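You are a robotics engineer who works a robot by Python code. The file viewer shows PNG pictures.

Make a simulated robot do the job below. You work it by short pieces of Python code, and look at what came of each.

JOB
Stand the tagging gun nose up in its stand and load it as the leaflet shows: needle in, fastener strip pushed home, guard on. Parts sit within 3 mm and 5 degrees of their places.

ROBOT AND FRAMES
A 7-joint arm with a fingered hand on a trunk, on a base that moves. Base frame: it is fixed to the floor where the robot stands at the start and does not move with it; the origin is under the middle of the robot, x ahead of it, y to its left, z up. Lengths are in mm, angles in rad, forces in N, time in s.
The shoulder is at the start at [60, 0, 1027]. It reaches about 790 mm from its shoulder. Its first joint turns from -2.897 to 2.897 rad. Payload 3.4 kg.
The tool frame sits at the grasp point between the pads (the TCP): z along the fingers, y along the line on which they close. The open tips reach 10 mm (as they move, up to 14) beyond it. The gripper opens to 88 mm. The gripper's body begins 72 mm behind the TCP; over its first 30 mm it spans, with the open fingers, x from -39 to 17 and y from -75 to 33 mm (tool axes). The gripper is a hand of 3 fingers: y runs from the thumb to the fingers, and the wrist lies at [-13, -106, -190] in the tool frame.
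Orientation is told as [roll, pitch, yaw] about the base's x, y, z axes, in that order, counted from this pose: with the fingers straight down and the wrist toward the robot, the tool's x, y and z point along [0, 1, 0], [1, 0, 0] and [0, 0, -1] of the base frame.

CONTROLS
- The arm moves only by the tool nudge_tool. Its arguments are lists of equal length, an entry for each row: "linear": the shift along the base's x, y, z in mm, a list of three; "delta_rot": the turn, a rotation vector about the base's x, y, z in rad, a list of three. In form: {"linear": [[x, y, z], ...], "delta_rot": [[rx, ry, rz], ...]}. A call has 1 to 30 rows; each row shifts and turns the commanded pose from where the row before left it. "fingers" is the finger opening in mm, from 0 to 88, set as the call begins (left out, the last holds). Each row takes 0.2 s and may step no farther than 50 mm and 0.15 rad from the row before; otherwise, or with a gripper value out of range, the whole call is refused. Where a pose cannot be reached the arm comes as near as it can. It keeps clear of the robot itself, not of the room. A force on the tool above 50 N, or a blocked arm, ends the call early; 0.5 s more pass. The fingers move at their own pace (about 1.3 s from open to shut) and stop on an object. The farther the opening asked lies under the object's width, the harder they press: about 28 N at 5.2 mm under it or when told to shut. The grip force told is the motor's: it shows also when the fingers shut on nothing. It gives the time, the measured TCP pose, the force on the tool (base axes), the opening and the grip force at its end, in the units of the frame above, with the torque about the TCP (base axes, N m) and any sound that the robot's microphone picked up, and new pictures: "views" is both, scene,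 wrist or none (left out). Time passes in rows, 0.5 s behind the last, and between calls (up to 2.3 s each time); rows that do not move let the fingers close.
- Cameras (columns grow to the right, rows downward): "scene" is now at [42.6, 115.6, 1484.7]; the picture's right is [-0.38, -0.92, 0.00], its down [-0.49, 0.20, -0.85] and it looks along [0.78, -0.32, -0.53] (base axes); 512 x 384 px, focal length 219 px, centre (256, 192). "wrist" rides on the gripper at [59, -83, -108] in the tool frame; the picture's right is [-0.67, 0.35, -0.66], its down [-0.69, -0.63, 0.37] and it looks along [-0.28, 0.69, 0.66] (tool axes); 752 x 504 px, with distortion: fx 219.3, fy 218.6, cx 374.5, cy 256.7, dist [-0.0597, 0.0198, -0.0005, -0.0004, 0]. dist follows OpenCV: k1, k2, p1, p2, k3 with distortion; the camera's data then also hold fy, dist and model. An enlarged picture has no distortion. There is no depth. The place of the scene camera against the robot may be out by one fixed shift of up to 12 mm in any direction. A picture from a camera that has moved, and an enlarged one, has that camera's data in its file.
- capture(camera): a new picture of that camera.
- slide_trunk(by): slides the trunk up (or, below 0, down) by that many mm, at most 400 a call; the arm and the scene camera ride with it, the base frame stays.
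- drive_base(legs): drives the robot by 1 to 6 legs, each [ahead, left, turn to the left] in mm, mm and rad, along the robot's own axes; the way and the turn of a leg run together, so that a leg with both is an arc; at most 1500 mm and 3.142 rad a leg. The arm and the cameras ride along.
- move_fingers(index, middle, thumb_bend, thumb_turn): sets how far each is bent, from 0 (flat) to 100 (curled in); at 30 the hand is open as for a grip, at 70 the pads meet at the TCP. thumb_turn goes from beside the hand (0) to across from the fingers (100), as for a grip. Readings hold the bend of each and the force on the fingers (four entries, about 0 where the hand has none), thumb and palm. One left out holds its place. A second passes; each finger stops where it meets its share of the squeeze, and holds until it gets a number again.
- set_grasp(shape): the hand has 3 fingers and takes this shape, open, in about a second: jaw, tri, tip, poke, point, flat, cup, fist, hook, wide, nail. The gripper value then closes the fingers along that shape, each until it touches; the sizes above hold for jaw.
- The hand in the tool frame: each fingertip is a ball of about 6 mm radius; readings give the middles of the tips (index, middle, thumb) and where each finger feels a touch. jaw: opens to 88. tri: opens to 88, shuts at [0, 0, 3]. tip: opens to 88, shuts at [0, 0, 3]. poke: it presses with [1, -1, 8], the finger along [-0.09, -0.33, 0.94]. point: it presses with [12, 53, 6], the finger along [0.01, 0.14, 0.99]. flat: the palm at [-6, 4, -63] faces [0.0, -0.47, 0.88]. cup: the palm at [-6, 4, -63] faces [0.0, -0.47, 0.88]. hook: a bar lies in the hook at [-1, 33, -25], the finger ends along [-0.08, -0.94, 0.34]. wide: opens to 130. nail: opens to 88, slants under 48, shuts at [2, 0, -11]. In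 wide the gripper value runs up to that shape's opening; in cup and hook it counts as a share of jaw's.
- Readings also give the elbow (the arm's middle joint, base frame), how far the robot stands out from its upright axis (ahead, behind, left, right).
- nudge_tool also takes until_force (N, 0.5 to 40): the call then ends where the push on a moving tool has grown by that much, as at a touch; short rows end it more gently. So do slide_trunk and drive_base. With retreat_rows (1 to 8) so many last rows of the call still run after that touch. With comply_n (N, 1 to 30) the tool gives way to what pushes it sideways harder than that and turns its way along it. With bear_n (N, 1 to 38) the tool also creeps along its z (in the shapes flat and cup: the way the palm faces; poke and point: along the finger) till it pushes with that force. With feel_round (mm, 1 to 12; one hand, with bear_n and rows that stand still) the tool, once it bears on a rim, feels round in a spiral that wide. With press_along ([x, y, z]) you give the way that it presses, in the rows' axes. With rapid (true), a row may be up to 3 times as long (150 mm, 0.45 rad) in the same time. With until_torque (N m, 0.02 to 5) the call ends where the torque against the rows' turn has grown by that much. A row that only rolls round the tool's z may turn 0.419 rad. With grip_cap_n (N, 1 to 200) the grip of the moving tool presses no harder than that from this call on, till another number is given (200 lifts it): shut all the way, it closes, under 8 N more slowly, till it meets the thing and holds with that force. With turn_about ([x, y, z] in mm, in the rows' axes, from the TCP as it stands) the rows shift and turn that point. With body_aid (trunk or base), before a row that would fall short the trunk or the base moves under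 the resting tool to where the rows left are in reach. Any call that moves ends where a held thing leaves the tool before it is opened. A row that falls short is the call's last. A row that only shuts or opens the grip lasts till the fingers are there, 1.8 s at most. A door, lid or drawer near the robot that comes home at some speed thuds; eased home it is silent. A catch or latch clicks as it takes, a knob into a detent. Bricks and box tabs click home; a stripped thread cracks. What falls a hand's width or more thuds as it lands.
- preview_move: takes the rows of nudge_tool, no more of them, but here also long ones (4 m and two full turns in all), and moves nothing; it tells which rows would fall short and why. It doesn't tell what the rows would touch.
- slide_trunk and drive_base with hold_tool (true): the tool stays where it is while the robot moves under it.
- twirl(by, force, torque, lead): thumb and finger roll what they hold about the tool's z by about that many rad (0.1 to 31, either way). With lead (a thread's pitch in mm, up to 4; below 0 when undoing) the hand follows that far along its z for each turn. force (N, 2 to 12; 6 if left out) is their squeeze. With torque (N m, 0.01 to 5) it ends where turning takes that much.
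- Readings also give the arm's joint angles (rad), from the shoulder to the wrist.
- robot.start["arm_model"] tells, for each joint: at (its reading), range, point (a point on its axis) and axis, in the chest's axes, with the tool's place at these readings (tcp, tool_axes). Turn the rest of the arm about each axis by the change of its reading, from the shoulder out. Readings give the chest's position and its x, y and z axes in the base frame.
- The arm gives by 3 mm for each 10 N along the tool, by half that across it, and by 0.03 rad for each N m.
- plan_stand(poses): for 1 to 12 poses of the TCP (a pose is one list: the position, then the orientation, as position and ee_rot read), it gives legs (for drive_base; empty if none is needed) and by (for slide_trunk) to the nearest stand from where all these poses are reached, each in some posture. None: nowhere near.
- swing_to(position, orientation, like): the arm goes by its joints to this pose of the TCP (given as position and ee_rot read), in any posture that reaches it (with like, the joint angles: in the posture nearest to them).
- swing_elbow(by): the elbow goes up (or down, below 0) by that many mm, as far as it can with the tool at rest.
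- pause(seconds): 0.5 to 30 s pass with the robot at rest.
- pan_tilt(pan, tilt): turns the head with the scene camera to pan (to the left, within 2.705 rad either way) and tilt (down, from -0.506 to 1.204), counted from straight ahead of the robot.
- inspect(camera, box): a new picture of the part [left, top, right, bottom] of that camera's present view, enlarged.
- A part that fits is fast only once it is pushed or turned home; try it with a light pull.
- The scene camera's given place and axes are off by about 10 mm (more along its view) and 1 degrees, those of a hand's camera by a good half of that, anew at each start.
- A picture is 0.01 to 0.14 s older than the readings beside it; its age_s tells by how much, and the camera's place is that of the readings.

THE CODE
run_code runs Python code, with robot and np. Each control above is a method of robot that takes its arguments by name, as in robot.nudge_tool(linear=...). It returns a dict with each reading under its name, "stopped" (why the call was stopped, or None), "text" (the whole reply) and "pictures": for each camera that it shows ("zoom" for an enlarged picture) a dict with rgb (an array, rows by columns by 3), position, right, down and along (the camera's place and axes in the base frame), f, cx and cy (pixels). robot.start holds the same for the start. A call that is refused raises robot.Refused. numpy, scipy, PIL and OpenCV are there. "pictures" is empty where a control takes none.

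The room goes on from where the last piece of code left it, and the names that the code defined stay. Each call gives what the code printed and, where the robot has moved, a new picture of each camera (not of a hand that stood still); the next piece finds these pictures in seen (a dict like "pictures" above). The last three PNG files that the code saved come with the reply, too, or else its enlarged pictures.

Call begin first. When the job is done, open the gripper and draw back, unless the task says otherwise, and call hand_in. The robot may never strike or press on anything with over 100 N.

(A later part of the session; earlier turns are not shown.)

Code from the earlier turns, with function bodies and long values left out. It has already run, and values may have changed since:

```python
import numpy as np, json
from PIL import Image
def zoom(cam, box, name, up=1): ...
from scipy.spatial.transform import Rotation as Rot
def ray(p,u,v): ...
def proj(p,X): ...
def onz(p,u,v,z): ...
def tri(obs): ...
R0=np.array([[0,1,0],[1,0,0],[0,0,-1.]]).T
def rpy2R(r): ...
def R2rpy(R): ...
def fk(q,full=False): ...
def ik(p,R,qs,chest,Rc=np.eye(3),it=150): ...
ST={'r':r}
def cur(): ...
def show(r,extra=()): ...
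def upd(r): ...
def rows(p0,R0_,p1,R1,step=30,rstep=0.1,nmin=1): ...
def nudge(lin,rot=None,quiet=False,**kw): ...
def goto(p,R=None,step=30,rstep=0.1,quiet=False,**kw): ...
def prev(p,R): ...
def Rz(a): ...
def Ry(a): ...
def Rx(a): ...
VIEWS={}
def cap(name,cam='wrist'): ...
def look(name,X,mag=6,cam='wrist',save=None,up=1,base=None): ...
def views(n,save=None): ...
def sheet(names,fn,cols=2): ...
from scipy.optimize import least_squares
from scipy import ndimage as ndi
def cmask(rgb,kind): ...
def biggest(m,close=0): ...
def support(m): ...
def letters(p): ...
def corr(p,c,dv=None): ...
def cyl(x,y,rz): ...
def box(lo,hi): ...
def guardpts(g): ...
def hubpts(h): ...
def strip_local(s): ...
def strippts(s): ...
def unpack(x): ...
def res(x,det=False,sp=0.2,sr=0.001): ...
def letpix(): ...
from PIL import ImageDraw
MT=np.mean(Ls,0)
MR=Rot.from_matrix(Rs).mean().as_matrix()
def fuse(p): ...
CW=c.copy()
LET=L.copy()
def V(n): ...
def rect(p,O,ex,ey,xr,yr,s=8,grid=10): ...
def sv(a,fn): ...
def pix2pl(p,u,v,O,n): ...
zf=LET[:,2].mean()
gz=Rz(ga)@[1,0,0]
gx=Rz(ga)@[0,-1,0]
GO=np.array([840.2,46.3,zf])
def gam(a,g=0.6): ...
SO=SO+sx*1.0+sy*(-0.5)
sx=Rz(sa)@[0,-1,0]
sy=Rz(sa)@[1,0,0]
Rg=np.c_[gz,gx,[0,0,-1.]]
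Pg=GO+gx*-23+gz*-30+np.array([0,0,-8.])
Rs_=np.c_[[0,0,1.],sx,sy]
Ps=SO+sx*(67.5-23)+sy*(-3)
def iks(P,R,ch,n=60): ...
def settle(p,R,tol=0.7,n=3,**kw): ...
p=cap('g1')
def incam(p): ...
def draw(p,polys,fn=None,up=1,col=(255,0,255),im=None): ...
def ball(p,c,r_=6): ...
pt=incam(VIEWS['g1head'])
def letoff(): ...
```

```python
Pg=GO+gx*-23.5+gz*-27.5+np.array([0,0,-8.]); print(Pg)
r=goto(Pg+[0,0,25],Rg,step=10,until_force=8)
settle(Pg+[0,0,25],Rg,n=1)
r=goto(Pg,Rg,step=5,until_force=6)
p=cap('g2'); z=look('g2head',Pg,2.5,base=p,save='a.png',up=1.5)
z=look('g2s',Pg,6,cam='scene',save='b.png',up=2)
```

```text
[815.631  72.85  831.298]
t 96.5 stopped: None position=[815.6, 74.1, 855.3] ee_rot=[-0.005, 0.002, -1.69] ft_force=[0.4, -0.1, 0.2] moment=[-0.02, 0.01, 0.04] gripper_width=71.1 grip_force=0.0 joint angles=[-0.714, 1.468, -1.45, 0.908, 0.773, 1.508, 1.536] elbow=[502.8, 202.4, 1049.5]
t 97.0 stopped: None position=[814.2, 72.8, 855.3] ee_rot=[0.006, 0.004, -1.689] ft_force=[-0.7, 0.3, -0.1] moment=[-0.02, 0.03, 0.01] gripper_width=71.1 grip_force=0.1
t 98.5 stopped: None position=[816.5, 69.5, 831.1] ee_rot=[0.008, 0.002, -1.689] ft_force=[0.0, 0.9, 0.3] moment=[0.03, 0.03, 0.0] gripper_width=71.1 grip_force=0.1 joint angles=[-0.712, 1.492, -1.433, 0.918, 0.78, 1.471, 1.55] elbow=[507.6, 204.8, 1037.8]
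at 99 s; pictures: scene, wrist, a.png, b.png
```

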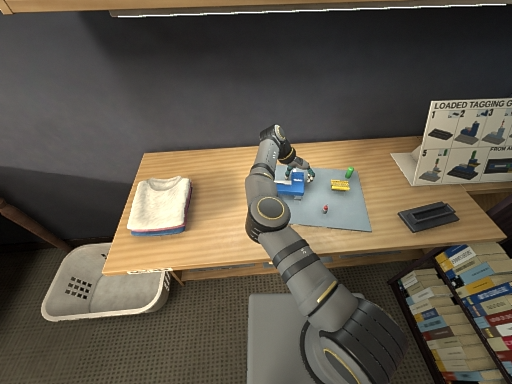

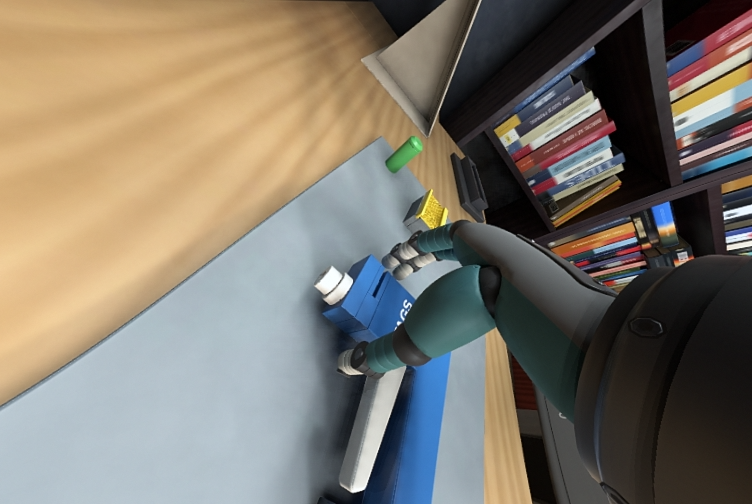

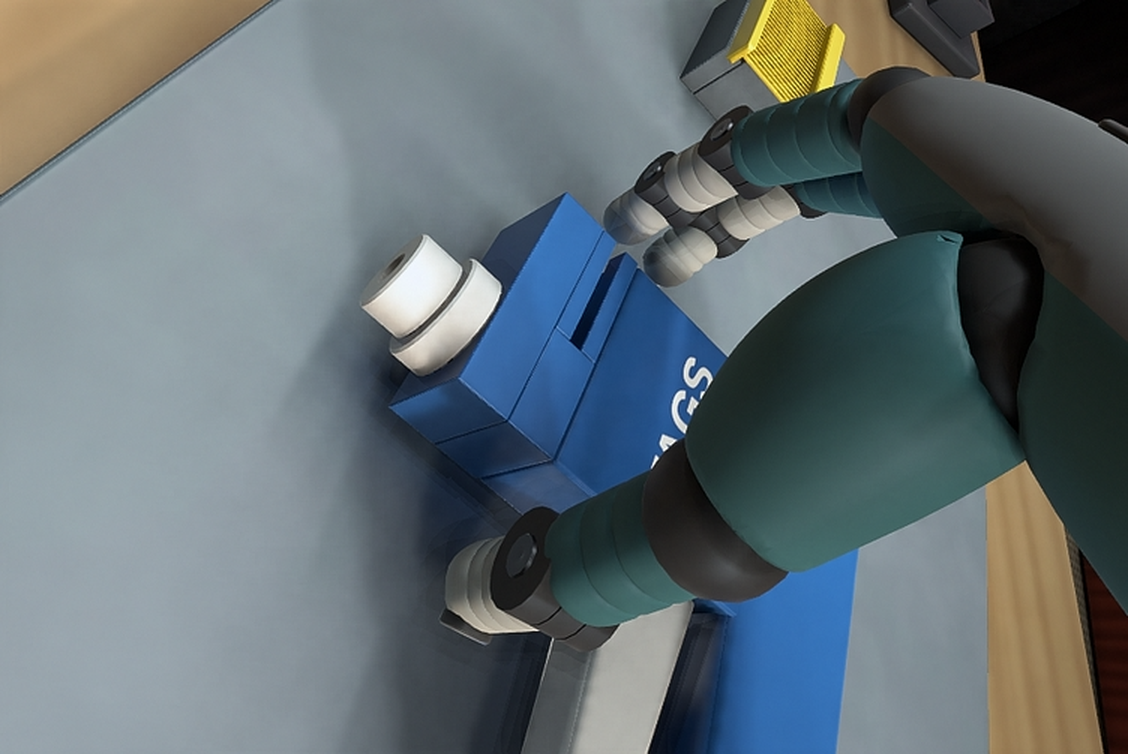

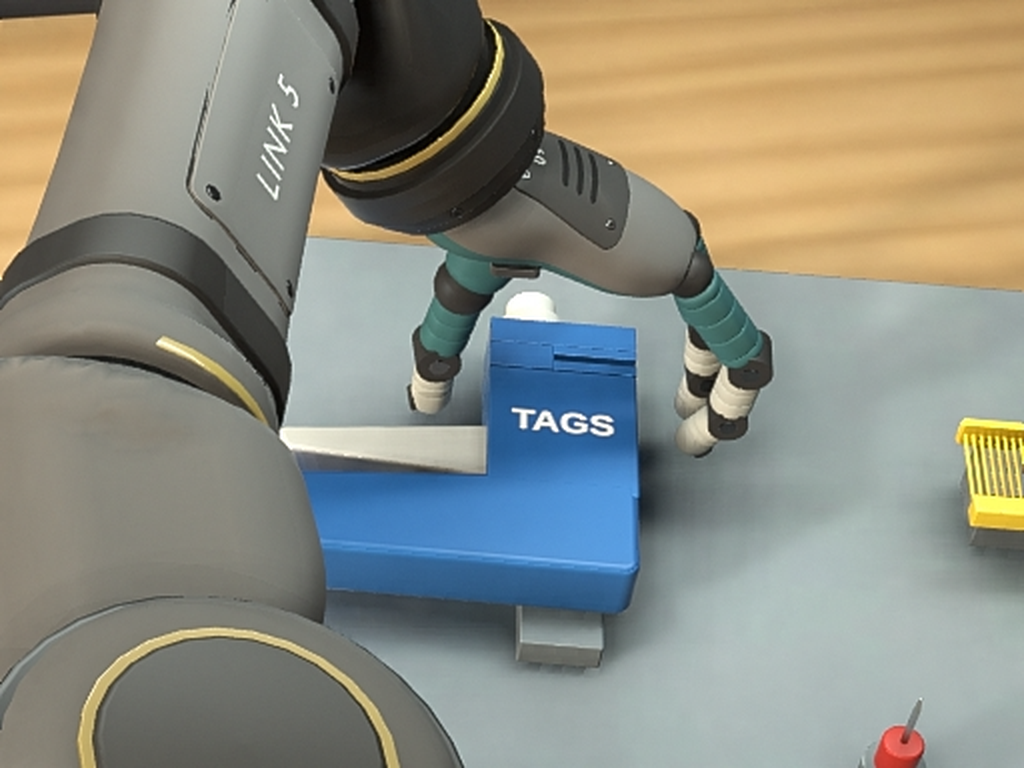

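```python
nudge([[-1,2.7,0],[0,0,0]],fingers=58)
def hand(r=None):
    r=r or ST['r']; print('  tips',r['fingertips'],'forces',r['finger forces'],'bend',r['bend']); 
    for k in r:
        if 'touch' in k: print('  ',k,r[k])
hand()
r=nudge([[0,0,0]]*4,fingers=0); hand()
print(r['text'])
p=cap('g3'); z=look('g3head',Pg,2.5,base=p,save='a.png',up=1.5)
z=look('g3s',Pg,6,cam='scene',save='b.png',up=2)
```

```text
t 99.5 stopped: None position=[816.1, 73.7, 831.6] ee_rot=[0.005, 0.0, -1.689] ft_force=[0.4, -0.9, -1.1] moment=[0.02, 0.01, 0.0] gripper_width=53.9 grip_force=0.0
  tips [[5.0, 32.3, 4.4], [-8.8, 33.1, 3.3], [-0.2, -31.6, 2.9]] forces [0.1, 0.0, 0.0, 0.0, 0.1, 0.0] bend [46.0, 45.0, 45.0, 99.0]
t 101.2 stopped: None position=[816.1, 73.7, 831.4] ee_rot=[0.005, 0.002, -1.689] ft_force=[0.4, 0.2, -0.7] moment=[0.04, -0.01, -0.01] gripper_width=34.7 grip_force=27.6
   >> touch: [[4.1, 21.6, 2.9], [-9.0, 21.3, 3.4], [0.1, -24.0, 3.2]]
  tips [[4.2, 24.5, 3.1], [-9.7, 24.8, 3.3], [0.1, -26.7, 3.7]] forces [17.1, 9.9, 0.0, 0.0, 27.1, 0.1] bend [53.0, 53.0, 55.0, 100.0]
   touch [[4.1, 21.6, 2.9], [-9.0, 21.3, 3.4], [0.1, -24.0, 3.2]]
time: 101.2
position: [816.1, 73.7, 831.4]
ee_rot: [0.005, 0.002, -1.689]
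ft_force: [0.4, 0.2, -0.7]
mean force: [-0.04, -0.19, -0.04]
moment: [0.04, -0.01, -0.01]
gripper_width: 34.7
grip_force: 27.6
shape: jaw
bend: [53.0, 53.0, 55.0, 100.0]
finger forces: [17.1, 9.9, 0.0, 0.0, 27.1, 0.1]
fingertips: [[4.2, 24.5, 3.1], [-9.7, 24.8, 3.3], [0.1, -26.7, 3.7]]
touch: [[4.1, 21.6, 2.9], [-9.0, 21.3, 3.4], [0.1, -24.0, 3.2]]
joint angles: [-0.721, 1.492, -1.431, 0.918, 0.78, 1.475, 1.557]
elbow: [504.4, 204.3, 1033.8]
joints allow a turn about the tool's z of: [0.175, -3.491]
trunk travel left (down, up): [-494.0, 96.0]
robot x, y, heading: [225.9, 55.5, 0.001]
stands out: [679.0, 272.0, 275.0, 275.0]
chest position: [226.2, 57.6, 1020.0]
chest axes: [[1.0, 0.0001, -0.0002], [-0.0001, 1.0, -0.0009], [0.0002, 0.0009, 1.0]]
head pan, tilt: [-0.002, 0.899]
at 101 s; pictures: scene, wrist, a.png, b.png
```

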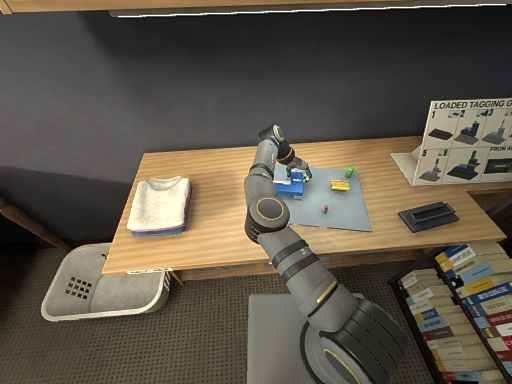

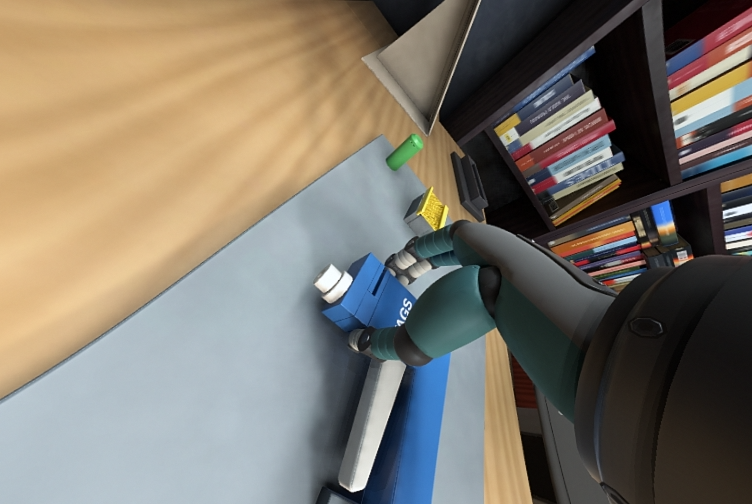

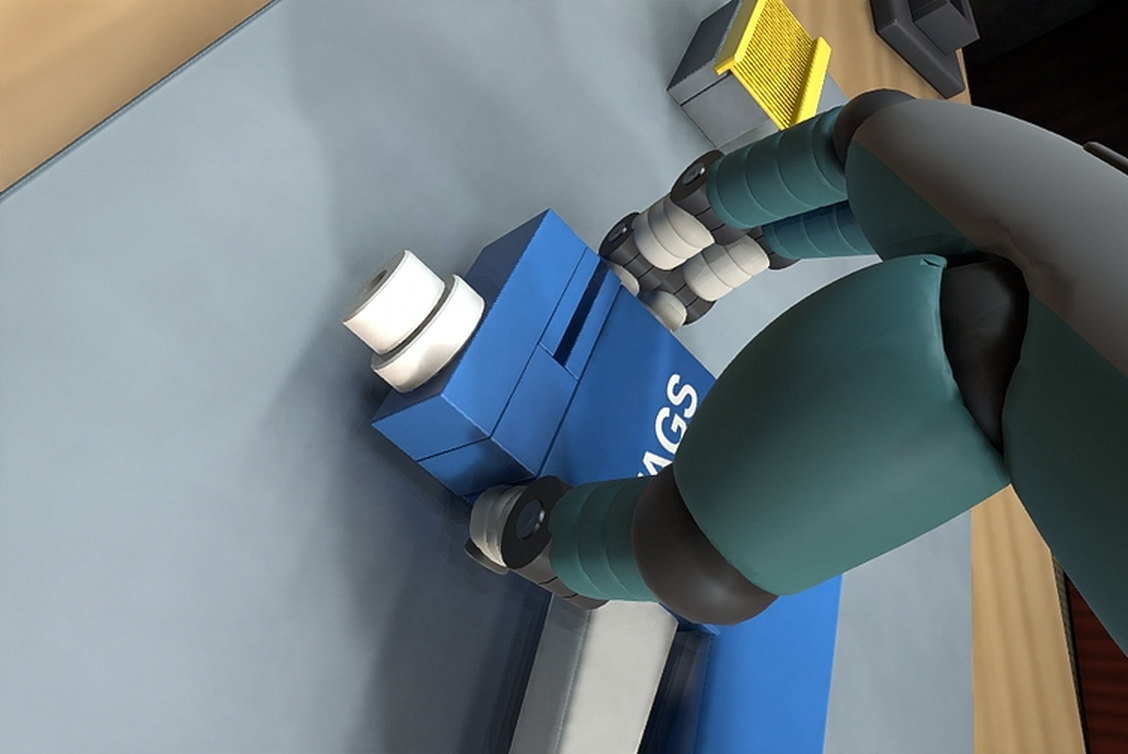

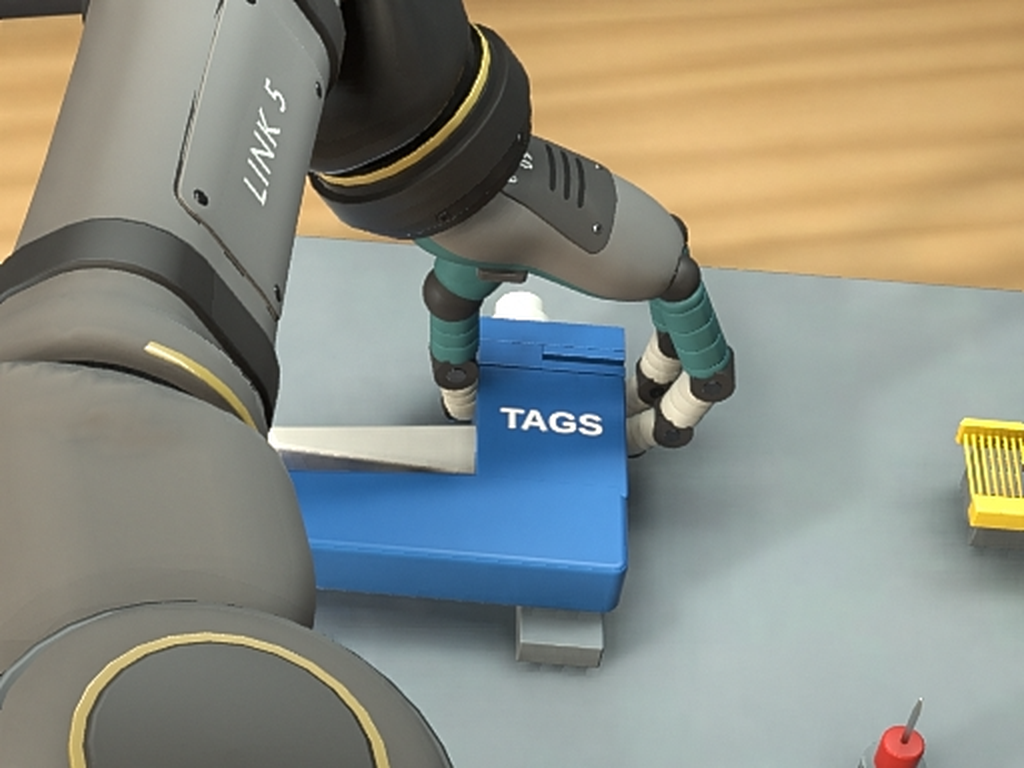

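```python
r=nudge([[0,0,3]]*5+[[0,0,0]]*3); hand(); print(r.get('mean force'))
p=cap('g4'); z=look('g4head',cur()[0],2.5,base=p,save='a.png',up=1.5)
z=look('g4s',Pg,5,cam='scene',save='b.png',up=2)
```

```text
t 102.9 stopped: None position=[816.9, 74.2, 846.0] ee_rot=[-0.002, -0.002, -1.691] ft_force=[0.4, 0.0, -0.5] moment=[-0.06, -0.03, 0.02] gripper_width=34.5 grip_force=28.4
   >> touch: [[4.6, 22.8, 3.4], [-8.6, 21.4, 3.2], [-0.3, -23.9, 2.7]]
  tips [[4.2, 24.5, 3.1], [-9.7, 24.8, 3.3], [0.1, -26.7, 3.7]] forces [17.2, 9.8, 0.1, 0.0, 27.0, 0.0] bend [53.0, 53.0, 55.0, 100.0]
   touch [[4.6, 22.8, 3.4], [-8.6, 21.4, 3.2], [-0.3, -23.9, 2.7]]
[0.03, 0.32, -1.06]
at 103 s; pictures: scene, wrist, a.png, b.png
```

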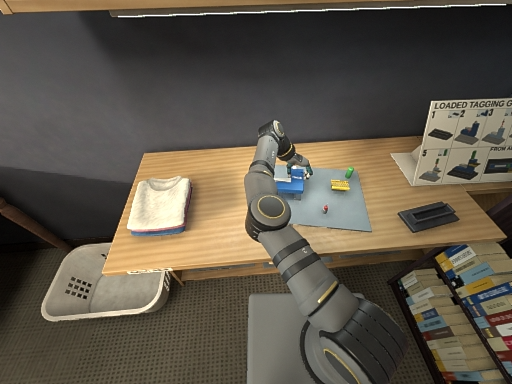

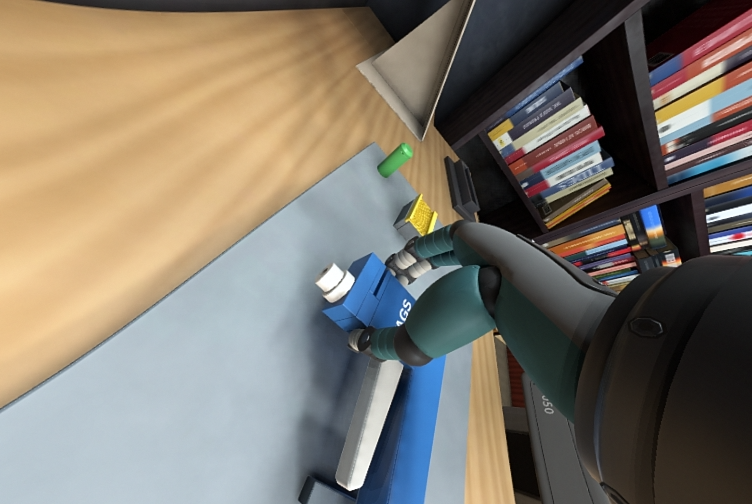

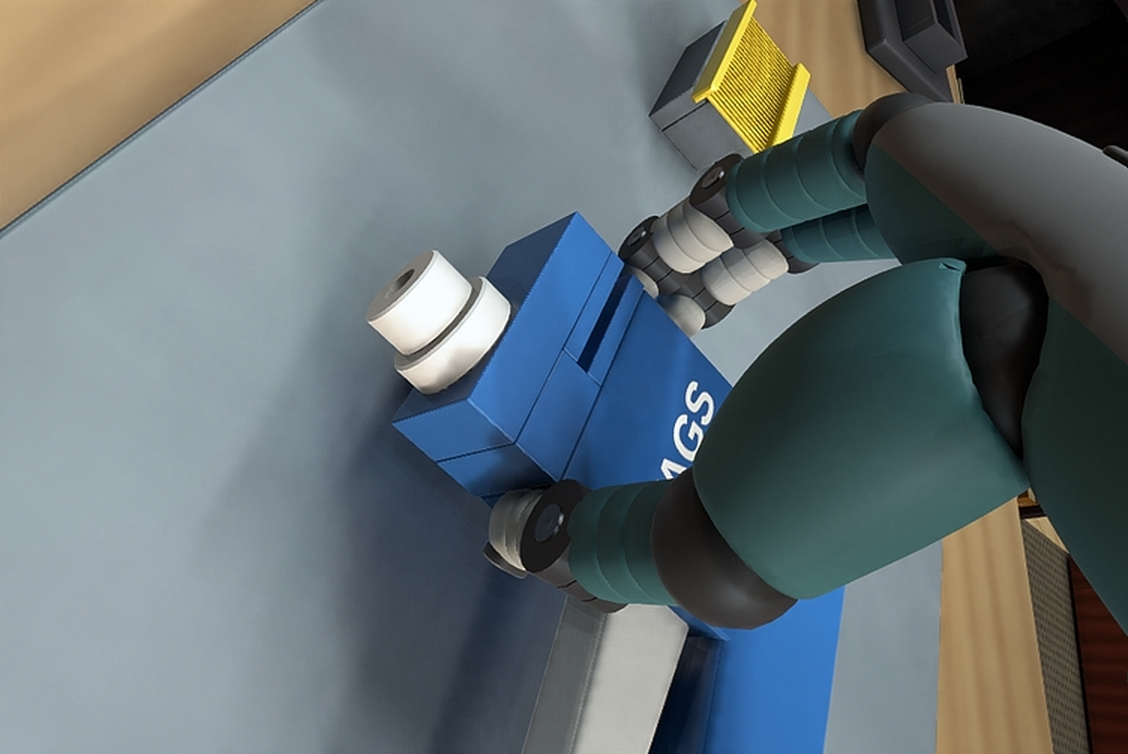

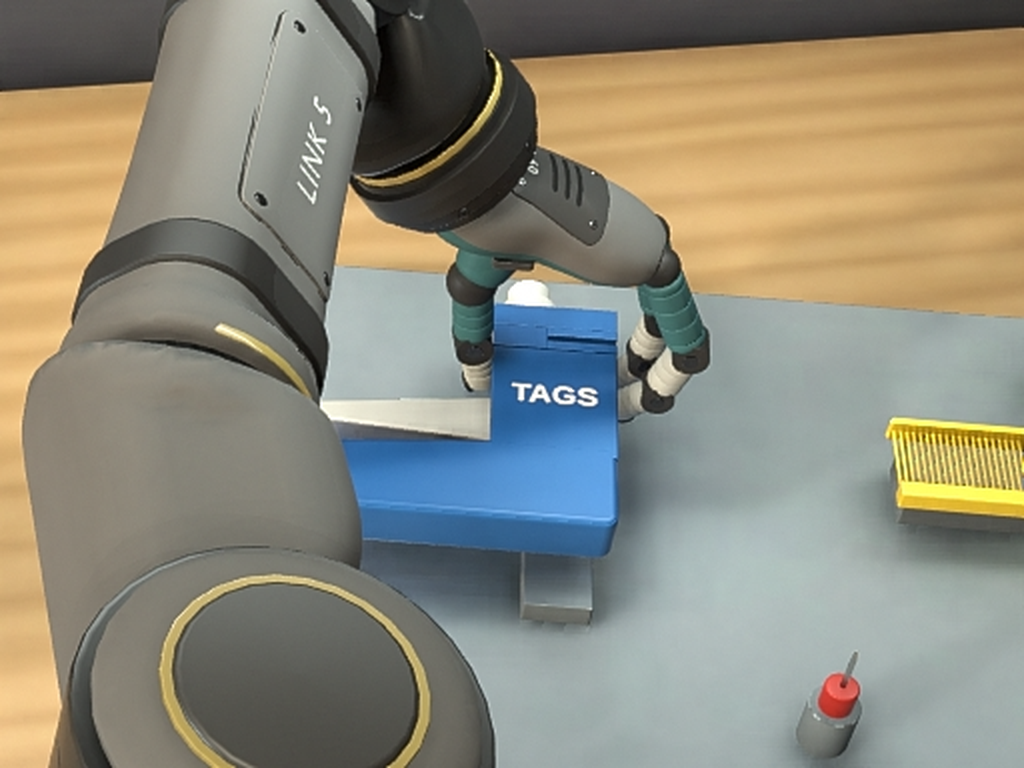

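```python
r=goto([800,60,960],Rg,step=12)
p=cap('g5')
prev(Ps+[-30,20,110],Rs_)
mid=np.array([700,-150,1000.]); Rm=Rot.from_rotvec(0.7*Rot.from_matrix(Rs_@Rg.T).as_rotvec()).as_matrix()@Rg
prev(mid,Rm)
r=goto(mid,Rm,step=15,rstep=0.06); hand()
p=cap('g6')
```

```text
t 105.5 stopped: None position=[797.0, 59.8, 960.9] ee_rot=[-0.001, -0.002, -1.68] ft_force=[1.0, 0.1, -0.4] moment=[-0.01, 0.02, 0.01] gripper_width=34.5 grip_force=28.4 joint angles=[-0.749, 1.255, -1.515, 0.96, 0.637, 1.611, 1.4] elbow=[490.5, 204.2, 1100.4]
   >> touch: [[3.7, 22.5, 3.1], [-9.1, 21.5, 2.6], [-0.8, -24.4, 3.4]]
every row is in reach
fingertips at the last pose, as now bent (base frame): [[648.0, -405.0, 995.0], [648.0, -405.0, 982.0], [635.0, -355.0, 991.0]]
every row is in reach
fingertips at the last pose, as now bent (base frame): [[709.0, -174.0, 1000.0], [704.0, -174.0, 988.0], [700.0, -122.0, 1000.0]]
t 109.9 stopped: None position=[702.5, -148.9, 1000.9] ee_rot=[1.109, 0.07, -1.423] ft_force=[-0.7, 0.5, -0.7] moment=[0.02, -0.04, -0.01] gripper_width=33.4 grip_force=28.1 joint angles=[-1.775, 0.016, -2.304, 2.416, -0.012, -0.426, 1.36] elbow=[317.5, 45.2, 1288.1]
   >> touch: [[3.9, 22.0, 2.3], [-9.2, 21.6, 3.6], [0.1, -23.8, 3.0]]
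  tips [[4.2, 24.5, 3.1], [-10.5, 25.0, 2.5], [0.1, -26.7, 3.7]] forces [16.9, 10.0, 0.0, 0.0, 26.8, 0.1] bend [53.0, 53.0, 55.0, 100.0]
   touch [[3.9, 22.0, 2.3], [-9.2, 21.6, 3.6], [0.1, -23.8, 3.0]]
at 110 s; pictures: scene, wrist
```

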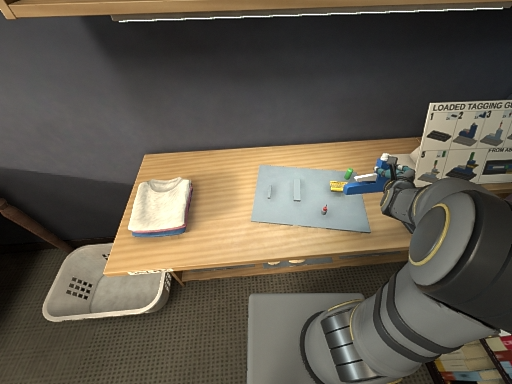

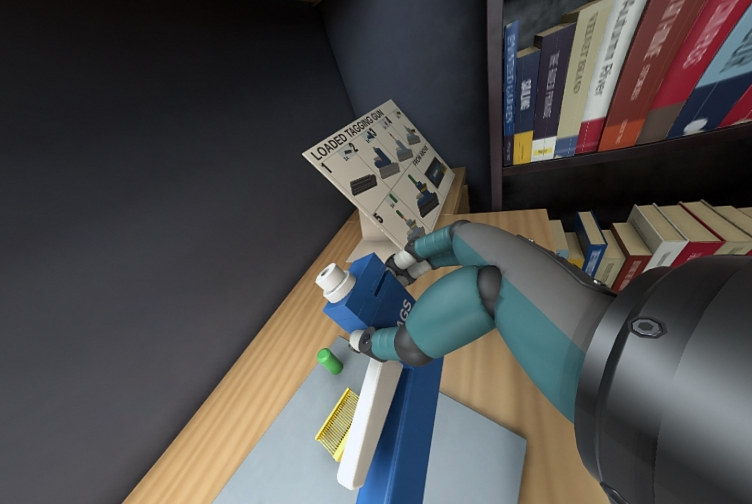

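```python
qn=np.array(ST['r']['joint angles']); ch=np.array(ST['r']['chest position']); print(ch)
P1=np.array([660,-250,1000.]); 
for P in [cur()[0],P1,Ps+[-30,20,110]]:
    Rr=cur()[1] if P is not P1 and np.linalg.norm(P-cur()[0])<1 else Rs_
    q,e,pts=ik(P,Rr,[0.8,0.3,0,2.0,-0.3,-1.0,1.7],ch); print(q,e,pts[3])
    for t in np.linspace(0,1,7):
        pp,RR,pts,_=fk(qn+(q-qn)*t,True); print('   ',pp+ch,R2rpy(RR),pts[3]+ch)
prev(Ps+[-30,20,110],Rs_); prev(Ps,Rs_)
```

```text
[ 225.2   58.2 1027.1]
[ 0.642 -0.018  0.113  2.421 -0.001 -0.426  1.341] 7.165114297231155e-06 [ 312.233   43.146 1288.321]
    [ 704.143 -149.098 1000.108] [ 1.108  0.071 -1.422] [ 315.131   44.239 1288.091]
    [ 703.621 -148.969  996.332] [ 1.102  0.076 -1.423] [ 316.457   42.828 1287.858]
    [ 703.243 -148.773  994.334] [ 1.101  0.082 -1.423] [ 316.586   41.239 1287.741]
    [ 703.014 -148.615  994.405] [ 1.103  0.085 -1.423] [ 315.678   40.145 1287.77 ]
    [ 702.872 -148.576  996.185] [ 1.107  0.084 -1.423] [ 314.206   40.039 1287.923]
    [ 702.726 -148.68   998.759] [ 1.11   0.079 -1.423] [ 312.832   41.102 1288.136]
    [ 702.499 -148.901 1000.9  ] [ 1.109  0.07  -1.423] [ 312.233   43.146 1288.321]
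[ 0.927  0.413 -0.073  2.279 -0.649 -1.222  1.861] 7.25406324437391e-05 [ 365.87   -52.489 1252.019]
    [ 704.143 -149.098 1000.108] [ 1.108  0.071 -1.422] [ 315.131   44.239 1288.091]
    [ 704.224 -177.02  1042.785] [ 1.202 -0.078 -1.438] [ 319.687   58.692 1287.883]
    [ 702.688 -196.202 1058.97 ] [ 1.243 -0.186 -1.431] [ 337.502   65.349 1284.843]
    [ 699.783 -211.836 1048.651] [ 1.257 -0.224 -1.401] [ 361.28    56.552 1279.037]
    [ 692.266 -225.925 1022.865] [ 1.29  -0.185 -1.366] [ 380.292   30.165 1270.998]
    [ 678.889 -237.924 1000.234] [ 1.387 -0.093 -1.338] [ 384.061   -9.419 1261.629]
    [ 659.994 -249.984 1000.006] [ 1.571  0.    -1.315] [ 365.87   -52.489 1252.019]
[ 1.091  0.709 -0.154  1.784 -0.891 -1.205  2.134] 1.0181462022399564e-05 [ 371.8   -117.864 1202.842]
    [ 704.143 -149.098 1000.108] [ 1.108  0.071 -1.422] [ 315.131   44.239 1288.091]
    [ 713.238 -195.906 1086.63 ] [ 1.249 -0.165 -1.458] [ 322.888   69.762 1287.172]
    [ 721.031 -225.17  1124.359] [ 1.281 -0.337 -1.446] [ 354.387   80.284 1279.995]
    [ 728.336 -256.651 1108.086] [ 1.243 -0.386 -1.383] [ 394.181   61.765 1266.723]
    [ 720.57  -296.992 1057.535] [ 1.235 -0.302 -1.324] [ 420.814   12.867 1248.328]
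    [ 690.089 -339.47  1007.516] [ 1.339 -0.141 -1.308] [ 415.953  -54.074 1226.403]
    [ 637.64  -382.181  991.   ] [ 1.571 -0.    -1.315] [ 371.8   -117.864 1202.842]
every row is in reach
fingertips at the last pose, as now bent (base frame): [[646.0, -406.0, 995.0], [646.0, -406.0, 981.0], [633.0, -355.0, 991.0]]
every row is in reach
fingertips at the last pose, as now bent (base frame): [[676.0, -426.0, 885.0], [676.0, -426.0, 871.0], [662.0, -375.0, 881.0]]
at 110 s; pictures: scene, wrist
```

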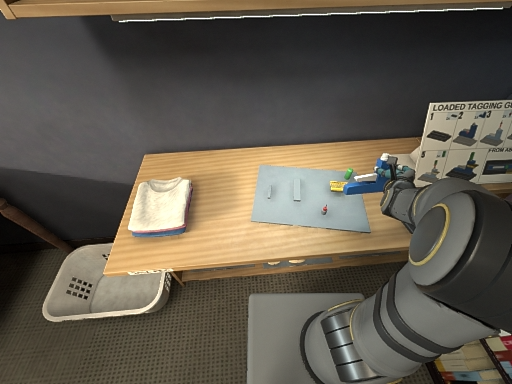

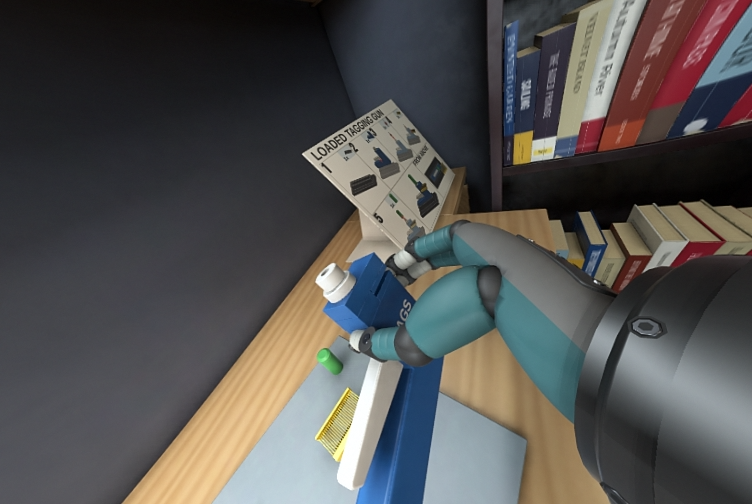

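```python
p0,Rc=cur()
r=upd(robot.swing_to(position=[float(x) for x in p0],orientation=[float(x) for x in R2rpy(Rc)],like=[0.642,-0.018,0.113,2.421,0.0,-0.426,1.341])); show(r,['joint angles','elbow']); hand()
r=goto(P1,Rs_,step=15,rstep=0.06)
r=goto(Ps+[0,0,70],Rs_,step=15,rstep=0.06); hand()
r=upd(robot.pan_tilt(pan=-0.6,tilt=1.0))
p=cap('g7')
```

```text
t 114.4 stopped: None position=[703.0, -149.4, 1001.7] ee_rot=[1.109, 0.072, -1.422] ft_force=[0.0, 0.7, -1.6] moment=[-0.01, 0.0, 0.01] gripper_width=33.4 grip_force=28.3 joint angles=[-1.759, 0.019, -2.293, 2.419, -0.028, -0.426, 1.375] elbow=[317.5, 45.2, 1288.1]
   >> touch: [[4.5, 22.1, 2.6], [-10.0, 22.5, 3.1], [0.2, -24.0, 3.2]]
  tips [[4.2, 24.5, 3.1], [-10.5, 25.0, 2.5], [0.1, -26.7, 3.7]] forces [17.0, 10.0, 0.0, 0.1, 26.8, 0.0] bend [53.0, 53.0, 55.0, 100.0]
   touch [[4.5, 22.1, 2.6], [-10.0, 22.5, 3.1], [0.2, -24.0, 3.2]]
t 116.5 stopped: None position=[659.9, -251.1, 999.5] ee_rot=[1.567, -0.004, -1.32] ft_force=[-0.1, 0.2, -0.4] moment=[-0.03, 0.0, -0.01] gripper_width=33.4 grip_force=28.2 joint angles=[-1.243, -0.668, -2.197, 2.276, -0.759, -0.911, 1.449] elbow=[254.2, -119.7, 1221.1]
   >> touch: [[3.8, 22.1, 2.7], [-10.4, 21.5, 3.4], [-0.6, -25.3, 3.0]]
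t 119.4 stopped: None position=[668.3, -401.7, 950.9] ee_rot=[1.572, 0.001, -1.315] ft_force=[-0.7, 0.8, -1.0] moment=[0.0, 0.0, 0.0] gripper_width=33.0 grip_force=28.3 joint angles=[-1.337, -1.154, -2.281, 1.597, -1.306, -0.665, 1.768] elbow=[250.8, -190.5, 1114.7]
   >> touch: [[5.9, 22.2, 2.9], [-10.0, 22.5, 3.9], [0.5, -24.0, 3.0]]
  tips [[5.7, 23.8, 3.5], [-10.5, 25.0, 2.5], [0.1, -26.7, 3.7]] forces [16.9, 10.7, 0.1, 0.0, 27.5, 0.0] bend [53.0, 53.0, 55.0, 100.0]
   touch [[5.9, 22.2, 2.9], [-10.0, 22.5, 3.9], [0.5, -24.0, 3.0]]
at 121 s; pictures: scene, wrist
```

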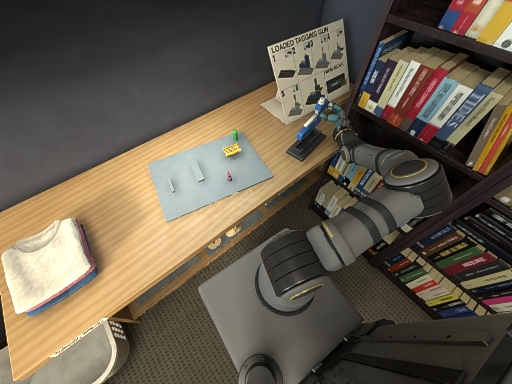

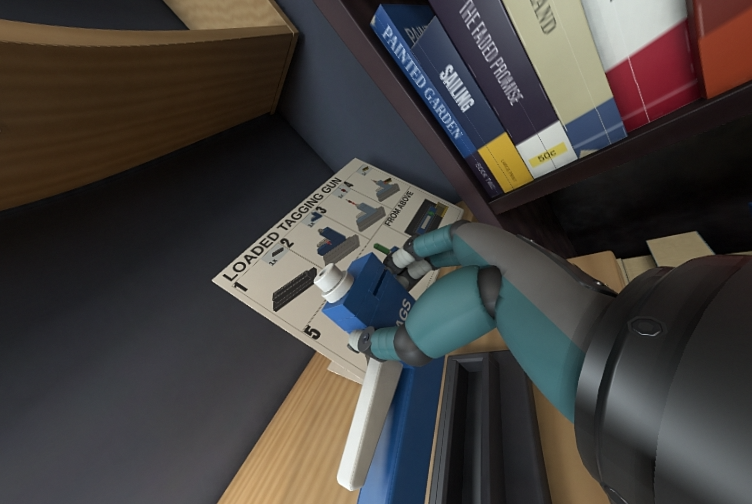

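```python
def edgefit(views,segs_by_view,T0,prior=None,search=(12,6,3,3),step=1.5,free=None,verbose=True):
    """views: list of camera dicts; segs: list of (A,B) in model frame; T0=(R,t) model->world"""
    R,t=T0; R=R.copy(); t=np.array(t,float)
    G=[ndi.gaussian_filter(v['rgb'].astype(float),(0.8,0.8,0)) for v in views]
    for sr in search:
        obs=[]
        for v,g,segs in zip(views,G,segs_by_view):
            Pm=[];Nn=[];Uo=[]
            for A,B in segs:
                A=np.array(A,float);B=np.array(B,float); n=max(2,int(np.linalg.norm(B-A)/step))
                M=A+np.outer((np.arange(n)+.5)/n,B-A); W=M@R.T+t
                uv=proj(v,W); d=proj(v,W+R@(B-A)*0.001)-uv; d/=np.linalg.norm(d,axis=1)[:,None]; nn=np.c_[-d[:,1],d[:,0]]
                ss=np.arange(-sr-1,sr+1.01,0.25)
                for m,u,nv,dv_ in zip(M,uv,nn,d):
                    if not(sr+3<u[0]<g.shape[1]-sr-3 and sr+3<u[1]<g.shape[0]-sr-3): continue
                    pr=0
                    for o in (-1.5,0,1.5):
                        q=u+o*dv_+np.outer(ss,nv)-.5
                        pr=pr+np.stack([ndi.map_coordinates(g[...,k],[q[:,1],q[:,0]],order=1) for k in range(3)],1)/3
                    gr=np.linalg.norm(pr[8:]-pr[:-8],axis=1); s2=ss[4:-4]
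                    k=np.argmax(gr*np.exp(-0.5*(s2/(1.2*sr))**2))
                    if gr[k]<5: continue
                    Pm.append(m);Nn.append(nv);Uo.append(u+s2[k]*nv)
            obs.append((np.array(Pm),np.array(Nn),np.array(Uo)))
        cen=np.vstack([o[0] for o in obs if len(o[0])]).mean(0)
        def mk(x):
            Rn=Rot.from_rotvec(x[3:]).as_matrix()@R; return Rn, t+R@cen-Rn@cen+x[:3]
        def f(x):
            Rn,tn=mk(x); out=[((proj(v,P@Rn.T+tn)-U)*N).sum(1) for v,(P,N,U) in zip(views,obs) if len(P)]
            if prior is not None: out.append(prior(Rn,tn))
            return np.concatenate(out)
        so=least_squares(f,np.zeros(6),loss='cauchy',f_scale=max(0.7,sr/5),x_scale=[1,1,1,.02,.02,.02])
        R,t=mk(so.x)
    if verbose: print('edgefit n',len(so.fun),'median',np.median(np.abs(so.fun)).round(2))
    return R,t
def tf(T,P): return np.array(P,float)@T[0].T+T[1]
def segs2polys(T,segs): return [tf(T,[A,B]) for A,B in segs]
XL=-45.8; ZT=0.3; TY=22.0
HEADSEG=[((XL,0,ZT),(0,0,ZT)),((XL,0,ZT),(XL,TY,ZT)),((0,0,ZT),(0,TY,ZT)),((-14,TY,ZT),(0,TY,ZT)),((XL,TY,ZT),(XL,TY,-18)),((0,0,ZT),(0,0,-13)),((XL,0,ZT),(XL,0,-20)),((-0.3,0,-40),(-0.3,0,-55))]
HANDSEG=[((-60,TY,-68.8),(-125,TY,-74))]
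z=look('g7head',cur()[0],3,base=p); z2=look('g7h',(400,440),3,base=p)
# gun in tool frame, first guess
Rgt=np.c_[[0,1,0],[0,0,1],[1,0,0.]]
T=(Rgt,np.array([27,21.7,-8.]))
pt=incam(z); T=edgefit([pt],[HEADSEG],T,search=(25,12,6,3,3))
print(T[1],Rot.from_matrix(T[0]@Rgt.T).as_rotvec())
OUT=[((-135,0,-77),(-135,0,-98)),((-132,0,-101.5),(-3,0,-101.5)),((-46,0,-67.5),(-130,0,-74.3)),((0,0,-21),(0,0,-98))]
draw(pt,segs2polys(T,HEADSEG+OUT),'a.png',up=1.5)
draw(incam(z2),segs2polys(T,HEADSEG+OUT+HANDSEG),'b.png',up=1.5)
zs=look('g7s',SO+[0,0,50],6,cam='scene',save='c.png',up=2)
```

```text
edgefit n 109 median 0.21
[27.457 21.488 -9.394] [-0.006  0.059 -0.004]
at 121 s; pictures: a.png, b.png, c.png
```

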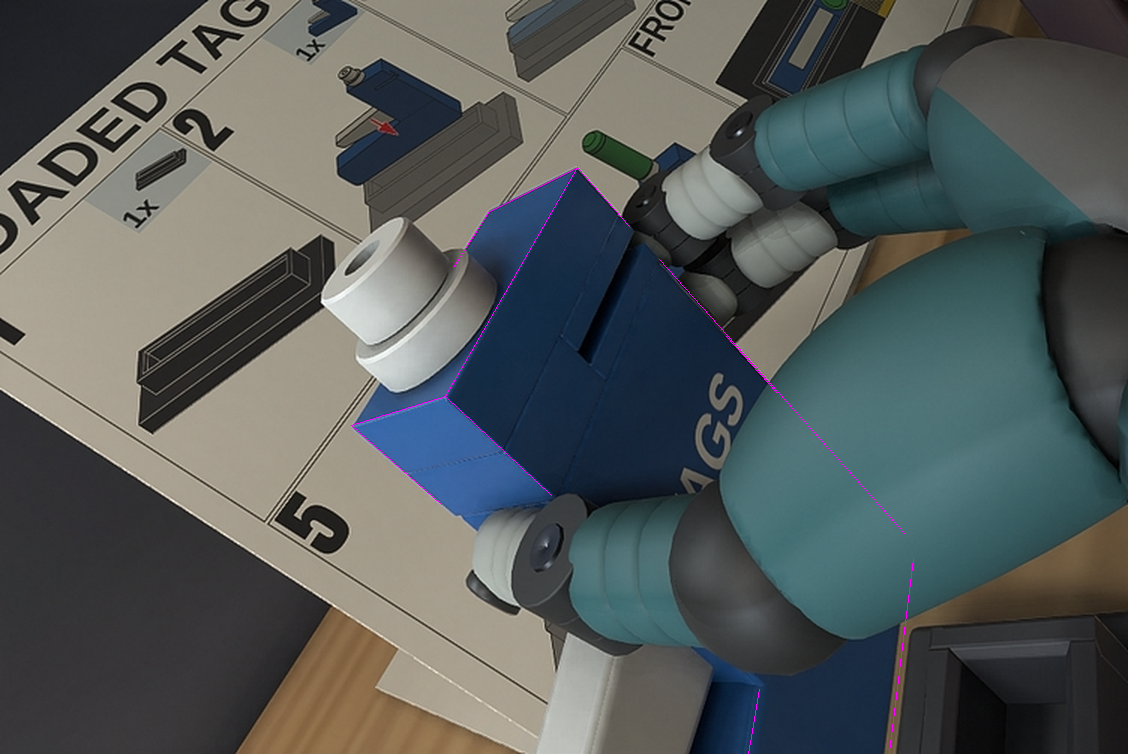

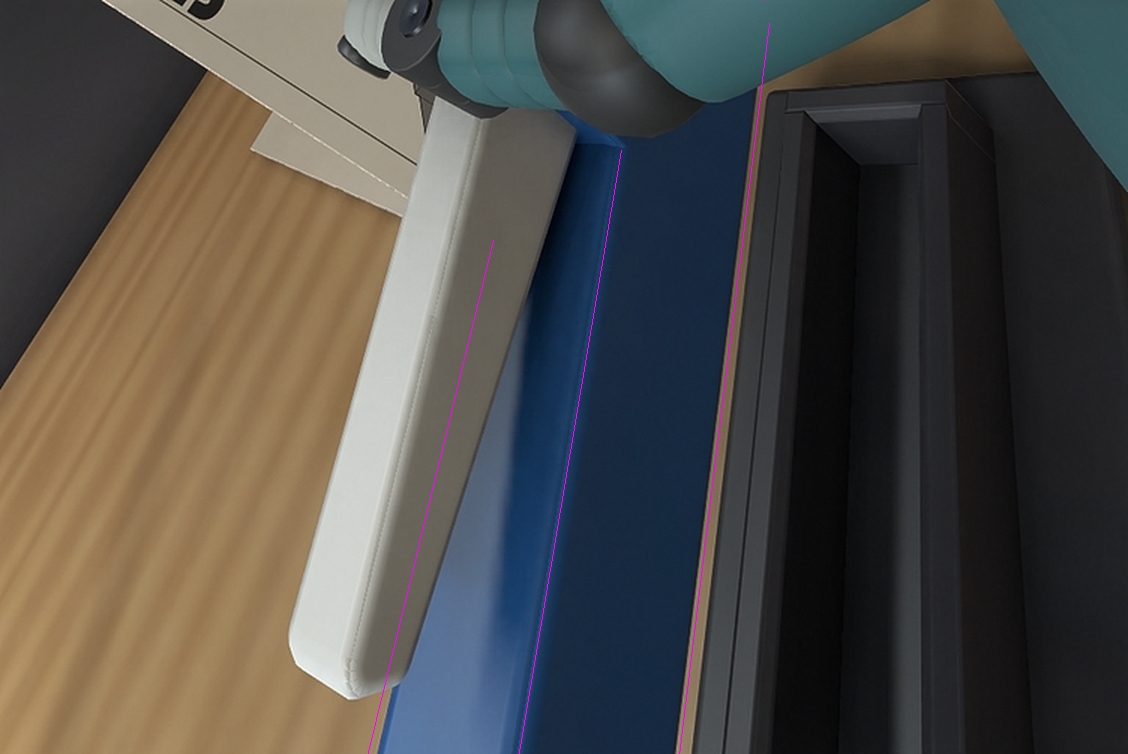

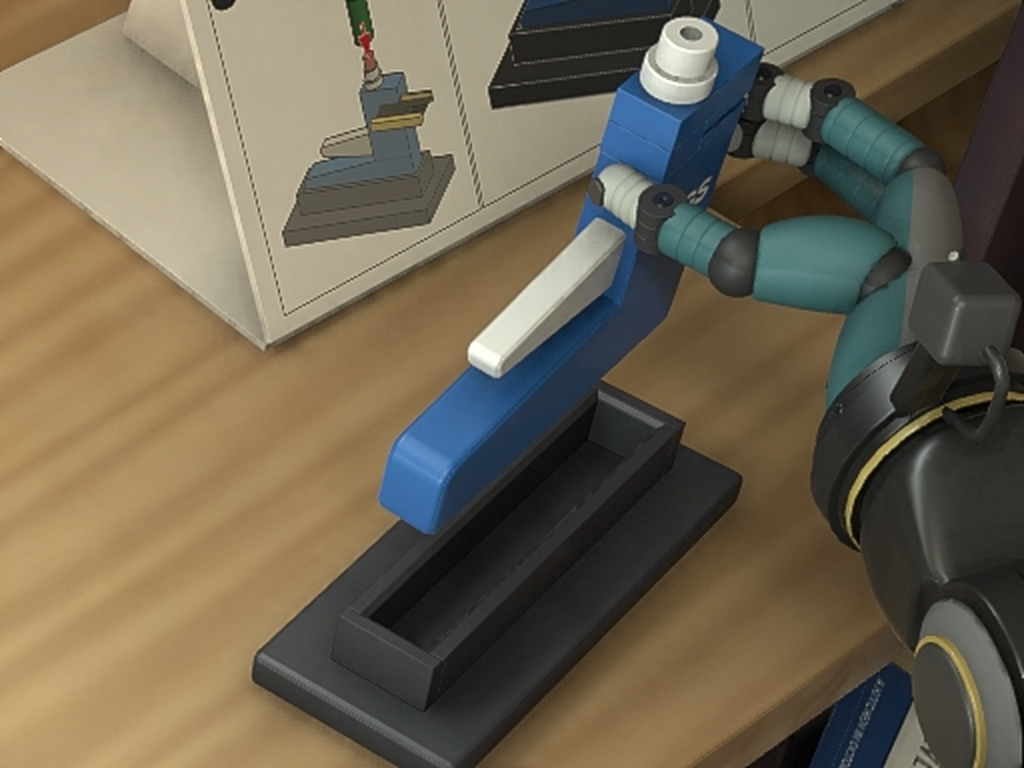

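```python
Tgt=T
RS=np.c_[sx,sy,[0,0,1.]]
def tool_for(Tobj_world,Tobj_tool):
    R=Tobj_world[0]@Tobj_tool[0].T; return Tobj_world[1]-R@Tobj_tool[1], R
def gun_target(h): 
    o=SO+sx*67.5-sy*11; o[2]=SO[2]+101.5+h; return (RS,o)
Pt,Rt=tool_for(gun_target(8),Tgt); print(Pt,R2rpy(Rt))
r=goto(Pt+[0,0,15],Rt,step=8,rstep=0.02)
r=goto(Pt,Rt,step=5,rstep=0.02,until_force=4)
p=cap('g8'); z=look('g8head',cur()[0],3,base=p); z2=look('g8h',(440,420),3,base=p)
Tgt=edgefit([incam(z)],[HEADSEG],Tgt,search=(6,3,3)); print(Tgt[1],Rot.from_matrix(Tgt[0]@Rgt.T).as_rotvec())
def rectseg(x0,x1,y0,y1,z): return [((x0,y0,z),(x1,y0,z)),((x1,y0,z),(x1,y1,z)),((x1,y1,z),(x0,y1,z)),((x0,y1,z),(x0,y0,z))]
STSEG=rectseg(-76.6,76.6,-18.6,18.6,0)+rectseg(-71.7,71.7,-13.9,13.9,0)
Tst=(RS,SO)
tp,tR=cur(); Tgw=(tR@Tgt[0],tR@Tgt[1]+tp)
draw(V('g8h'),segs2polys(Tst,STSEG)+segs2polys(Tgw,OUT),'a.png',up=1.5)
zs=look('g8s',SO+[0,0,35],6,cam='scene',save='c.png',up=2)
```

```text
[ 667.628 -403.579  910.849] [ 1.512  0.004 -1.309]
t 122.3 stopped: None position=[666.0, -403.6, 925.8] ee_rot=[1.514, 0.008, -1.307] ft_force=[-0.7, -0.1, -0.5] moment=[-0.02, 0.02, -0.01] gripper_width=33.0 grip_force=27.8 joint angles=[-1.351, -1.178, -2.313, 1.571, -1.351, -0.644, 1.77] elbow=[256.7, -189.1, 1107.8]
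   >> touch: [[6.6, 23.0, 2.8], [-10.2, 21.7, 3.7], [0.4, -23.7, 2.8]]
t 124.0 stopped: None position=[668.5, -402.0, 911.8] ee_rot=[1.514, 0.008, -1.307] ft_force=[-0.7, -1.0, -1.9] moment=[0.01, -0.01, -0.01] gripper_width=33.0 grip_force=28.3 joint angles=[-1.365, -1.22, -2.321, 1.553, -1.349, -0.651, 1.74] elbow=[259.0, -196.8, 1097.8]
   >> touch: [[6.5, 22.1, 3.2], [-9.9, 21.7, 2.9], [1.2, -24.2, 3.2]]
edgefit n 109 median 0.25
[27.439 21.456 -9.543] [-0.006  0.063 -0.003]
at 124 s; pictures: scene, wrist, a.png, c.png
```

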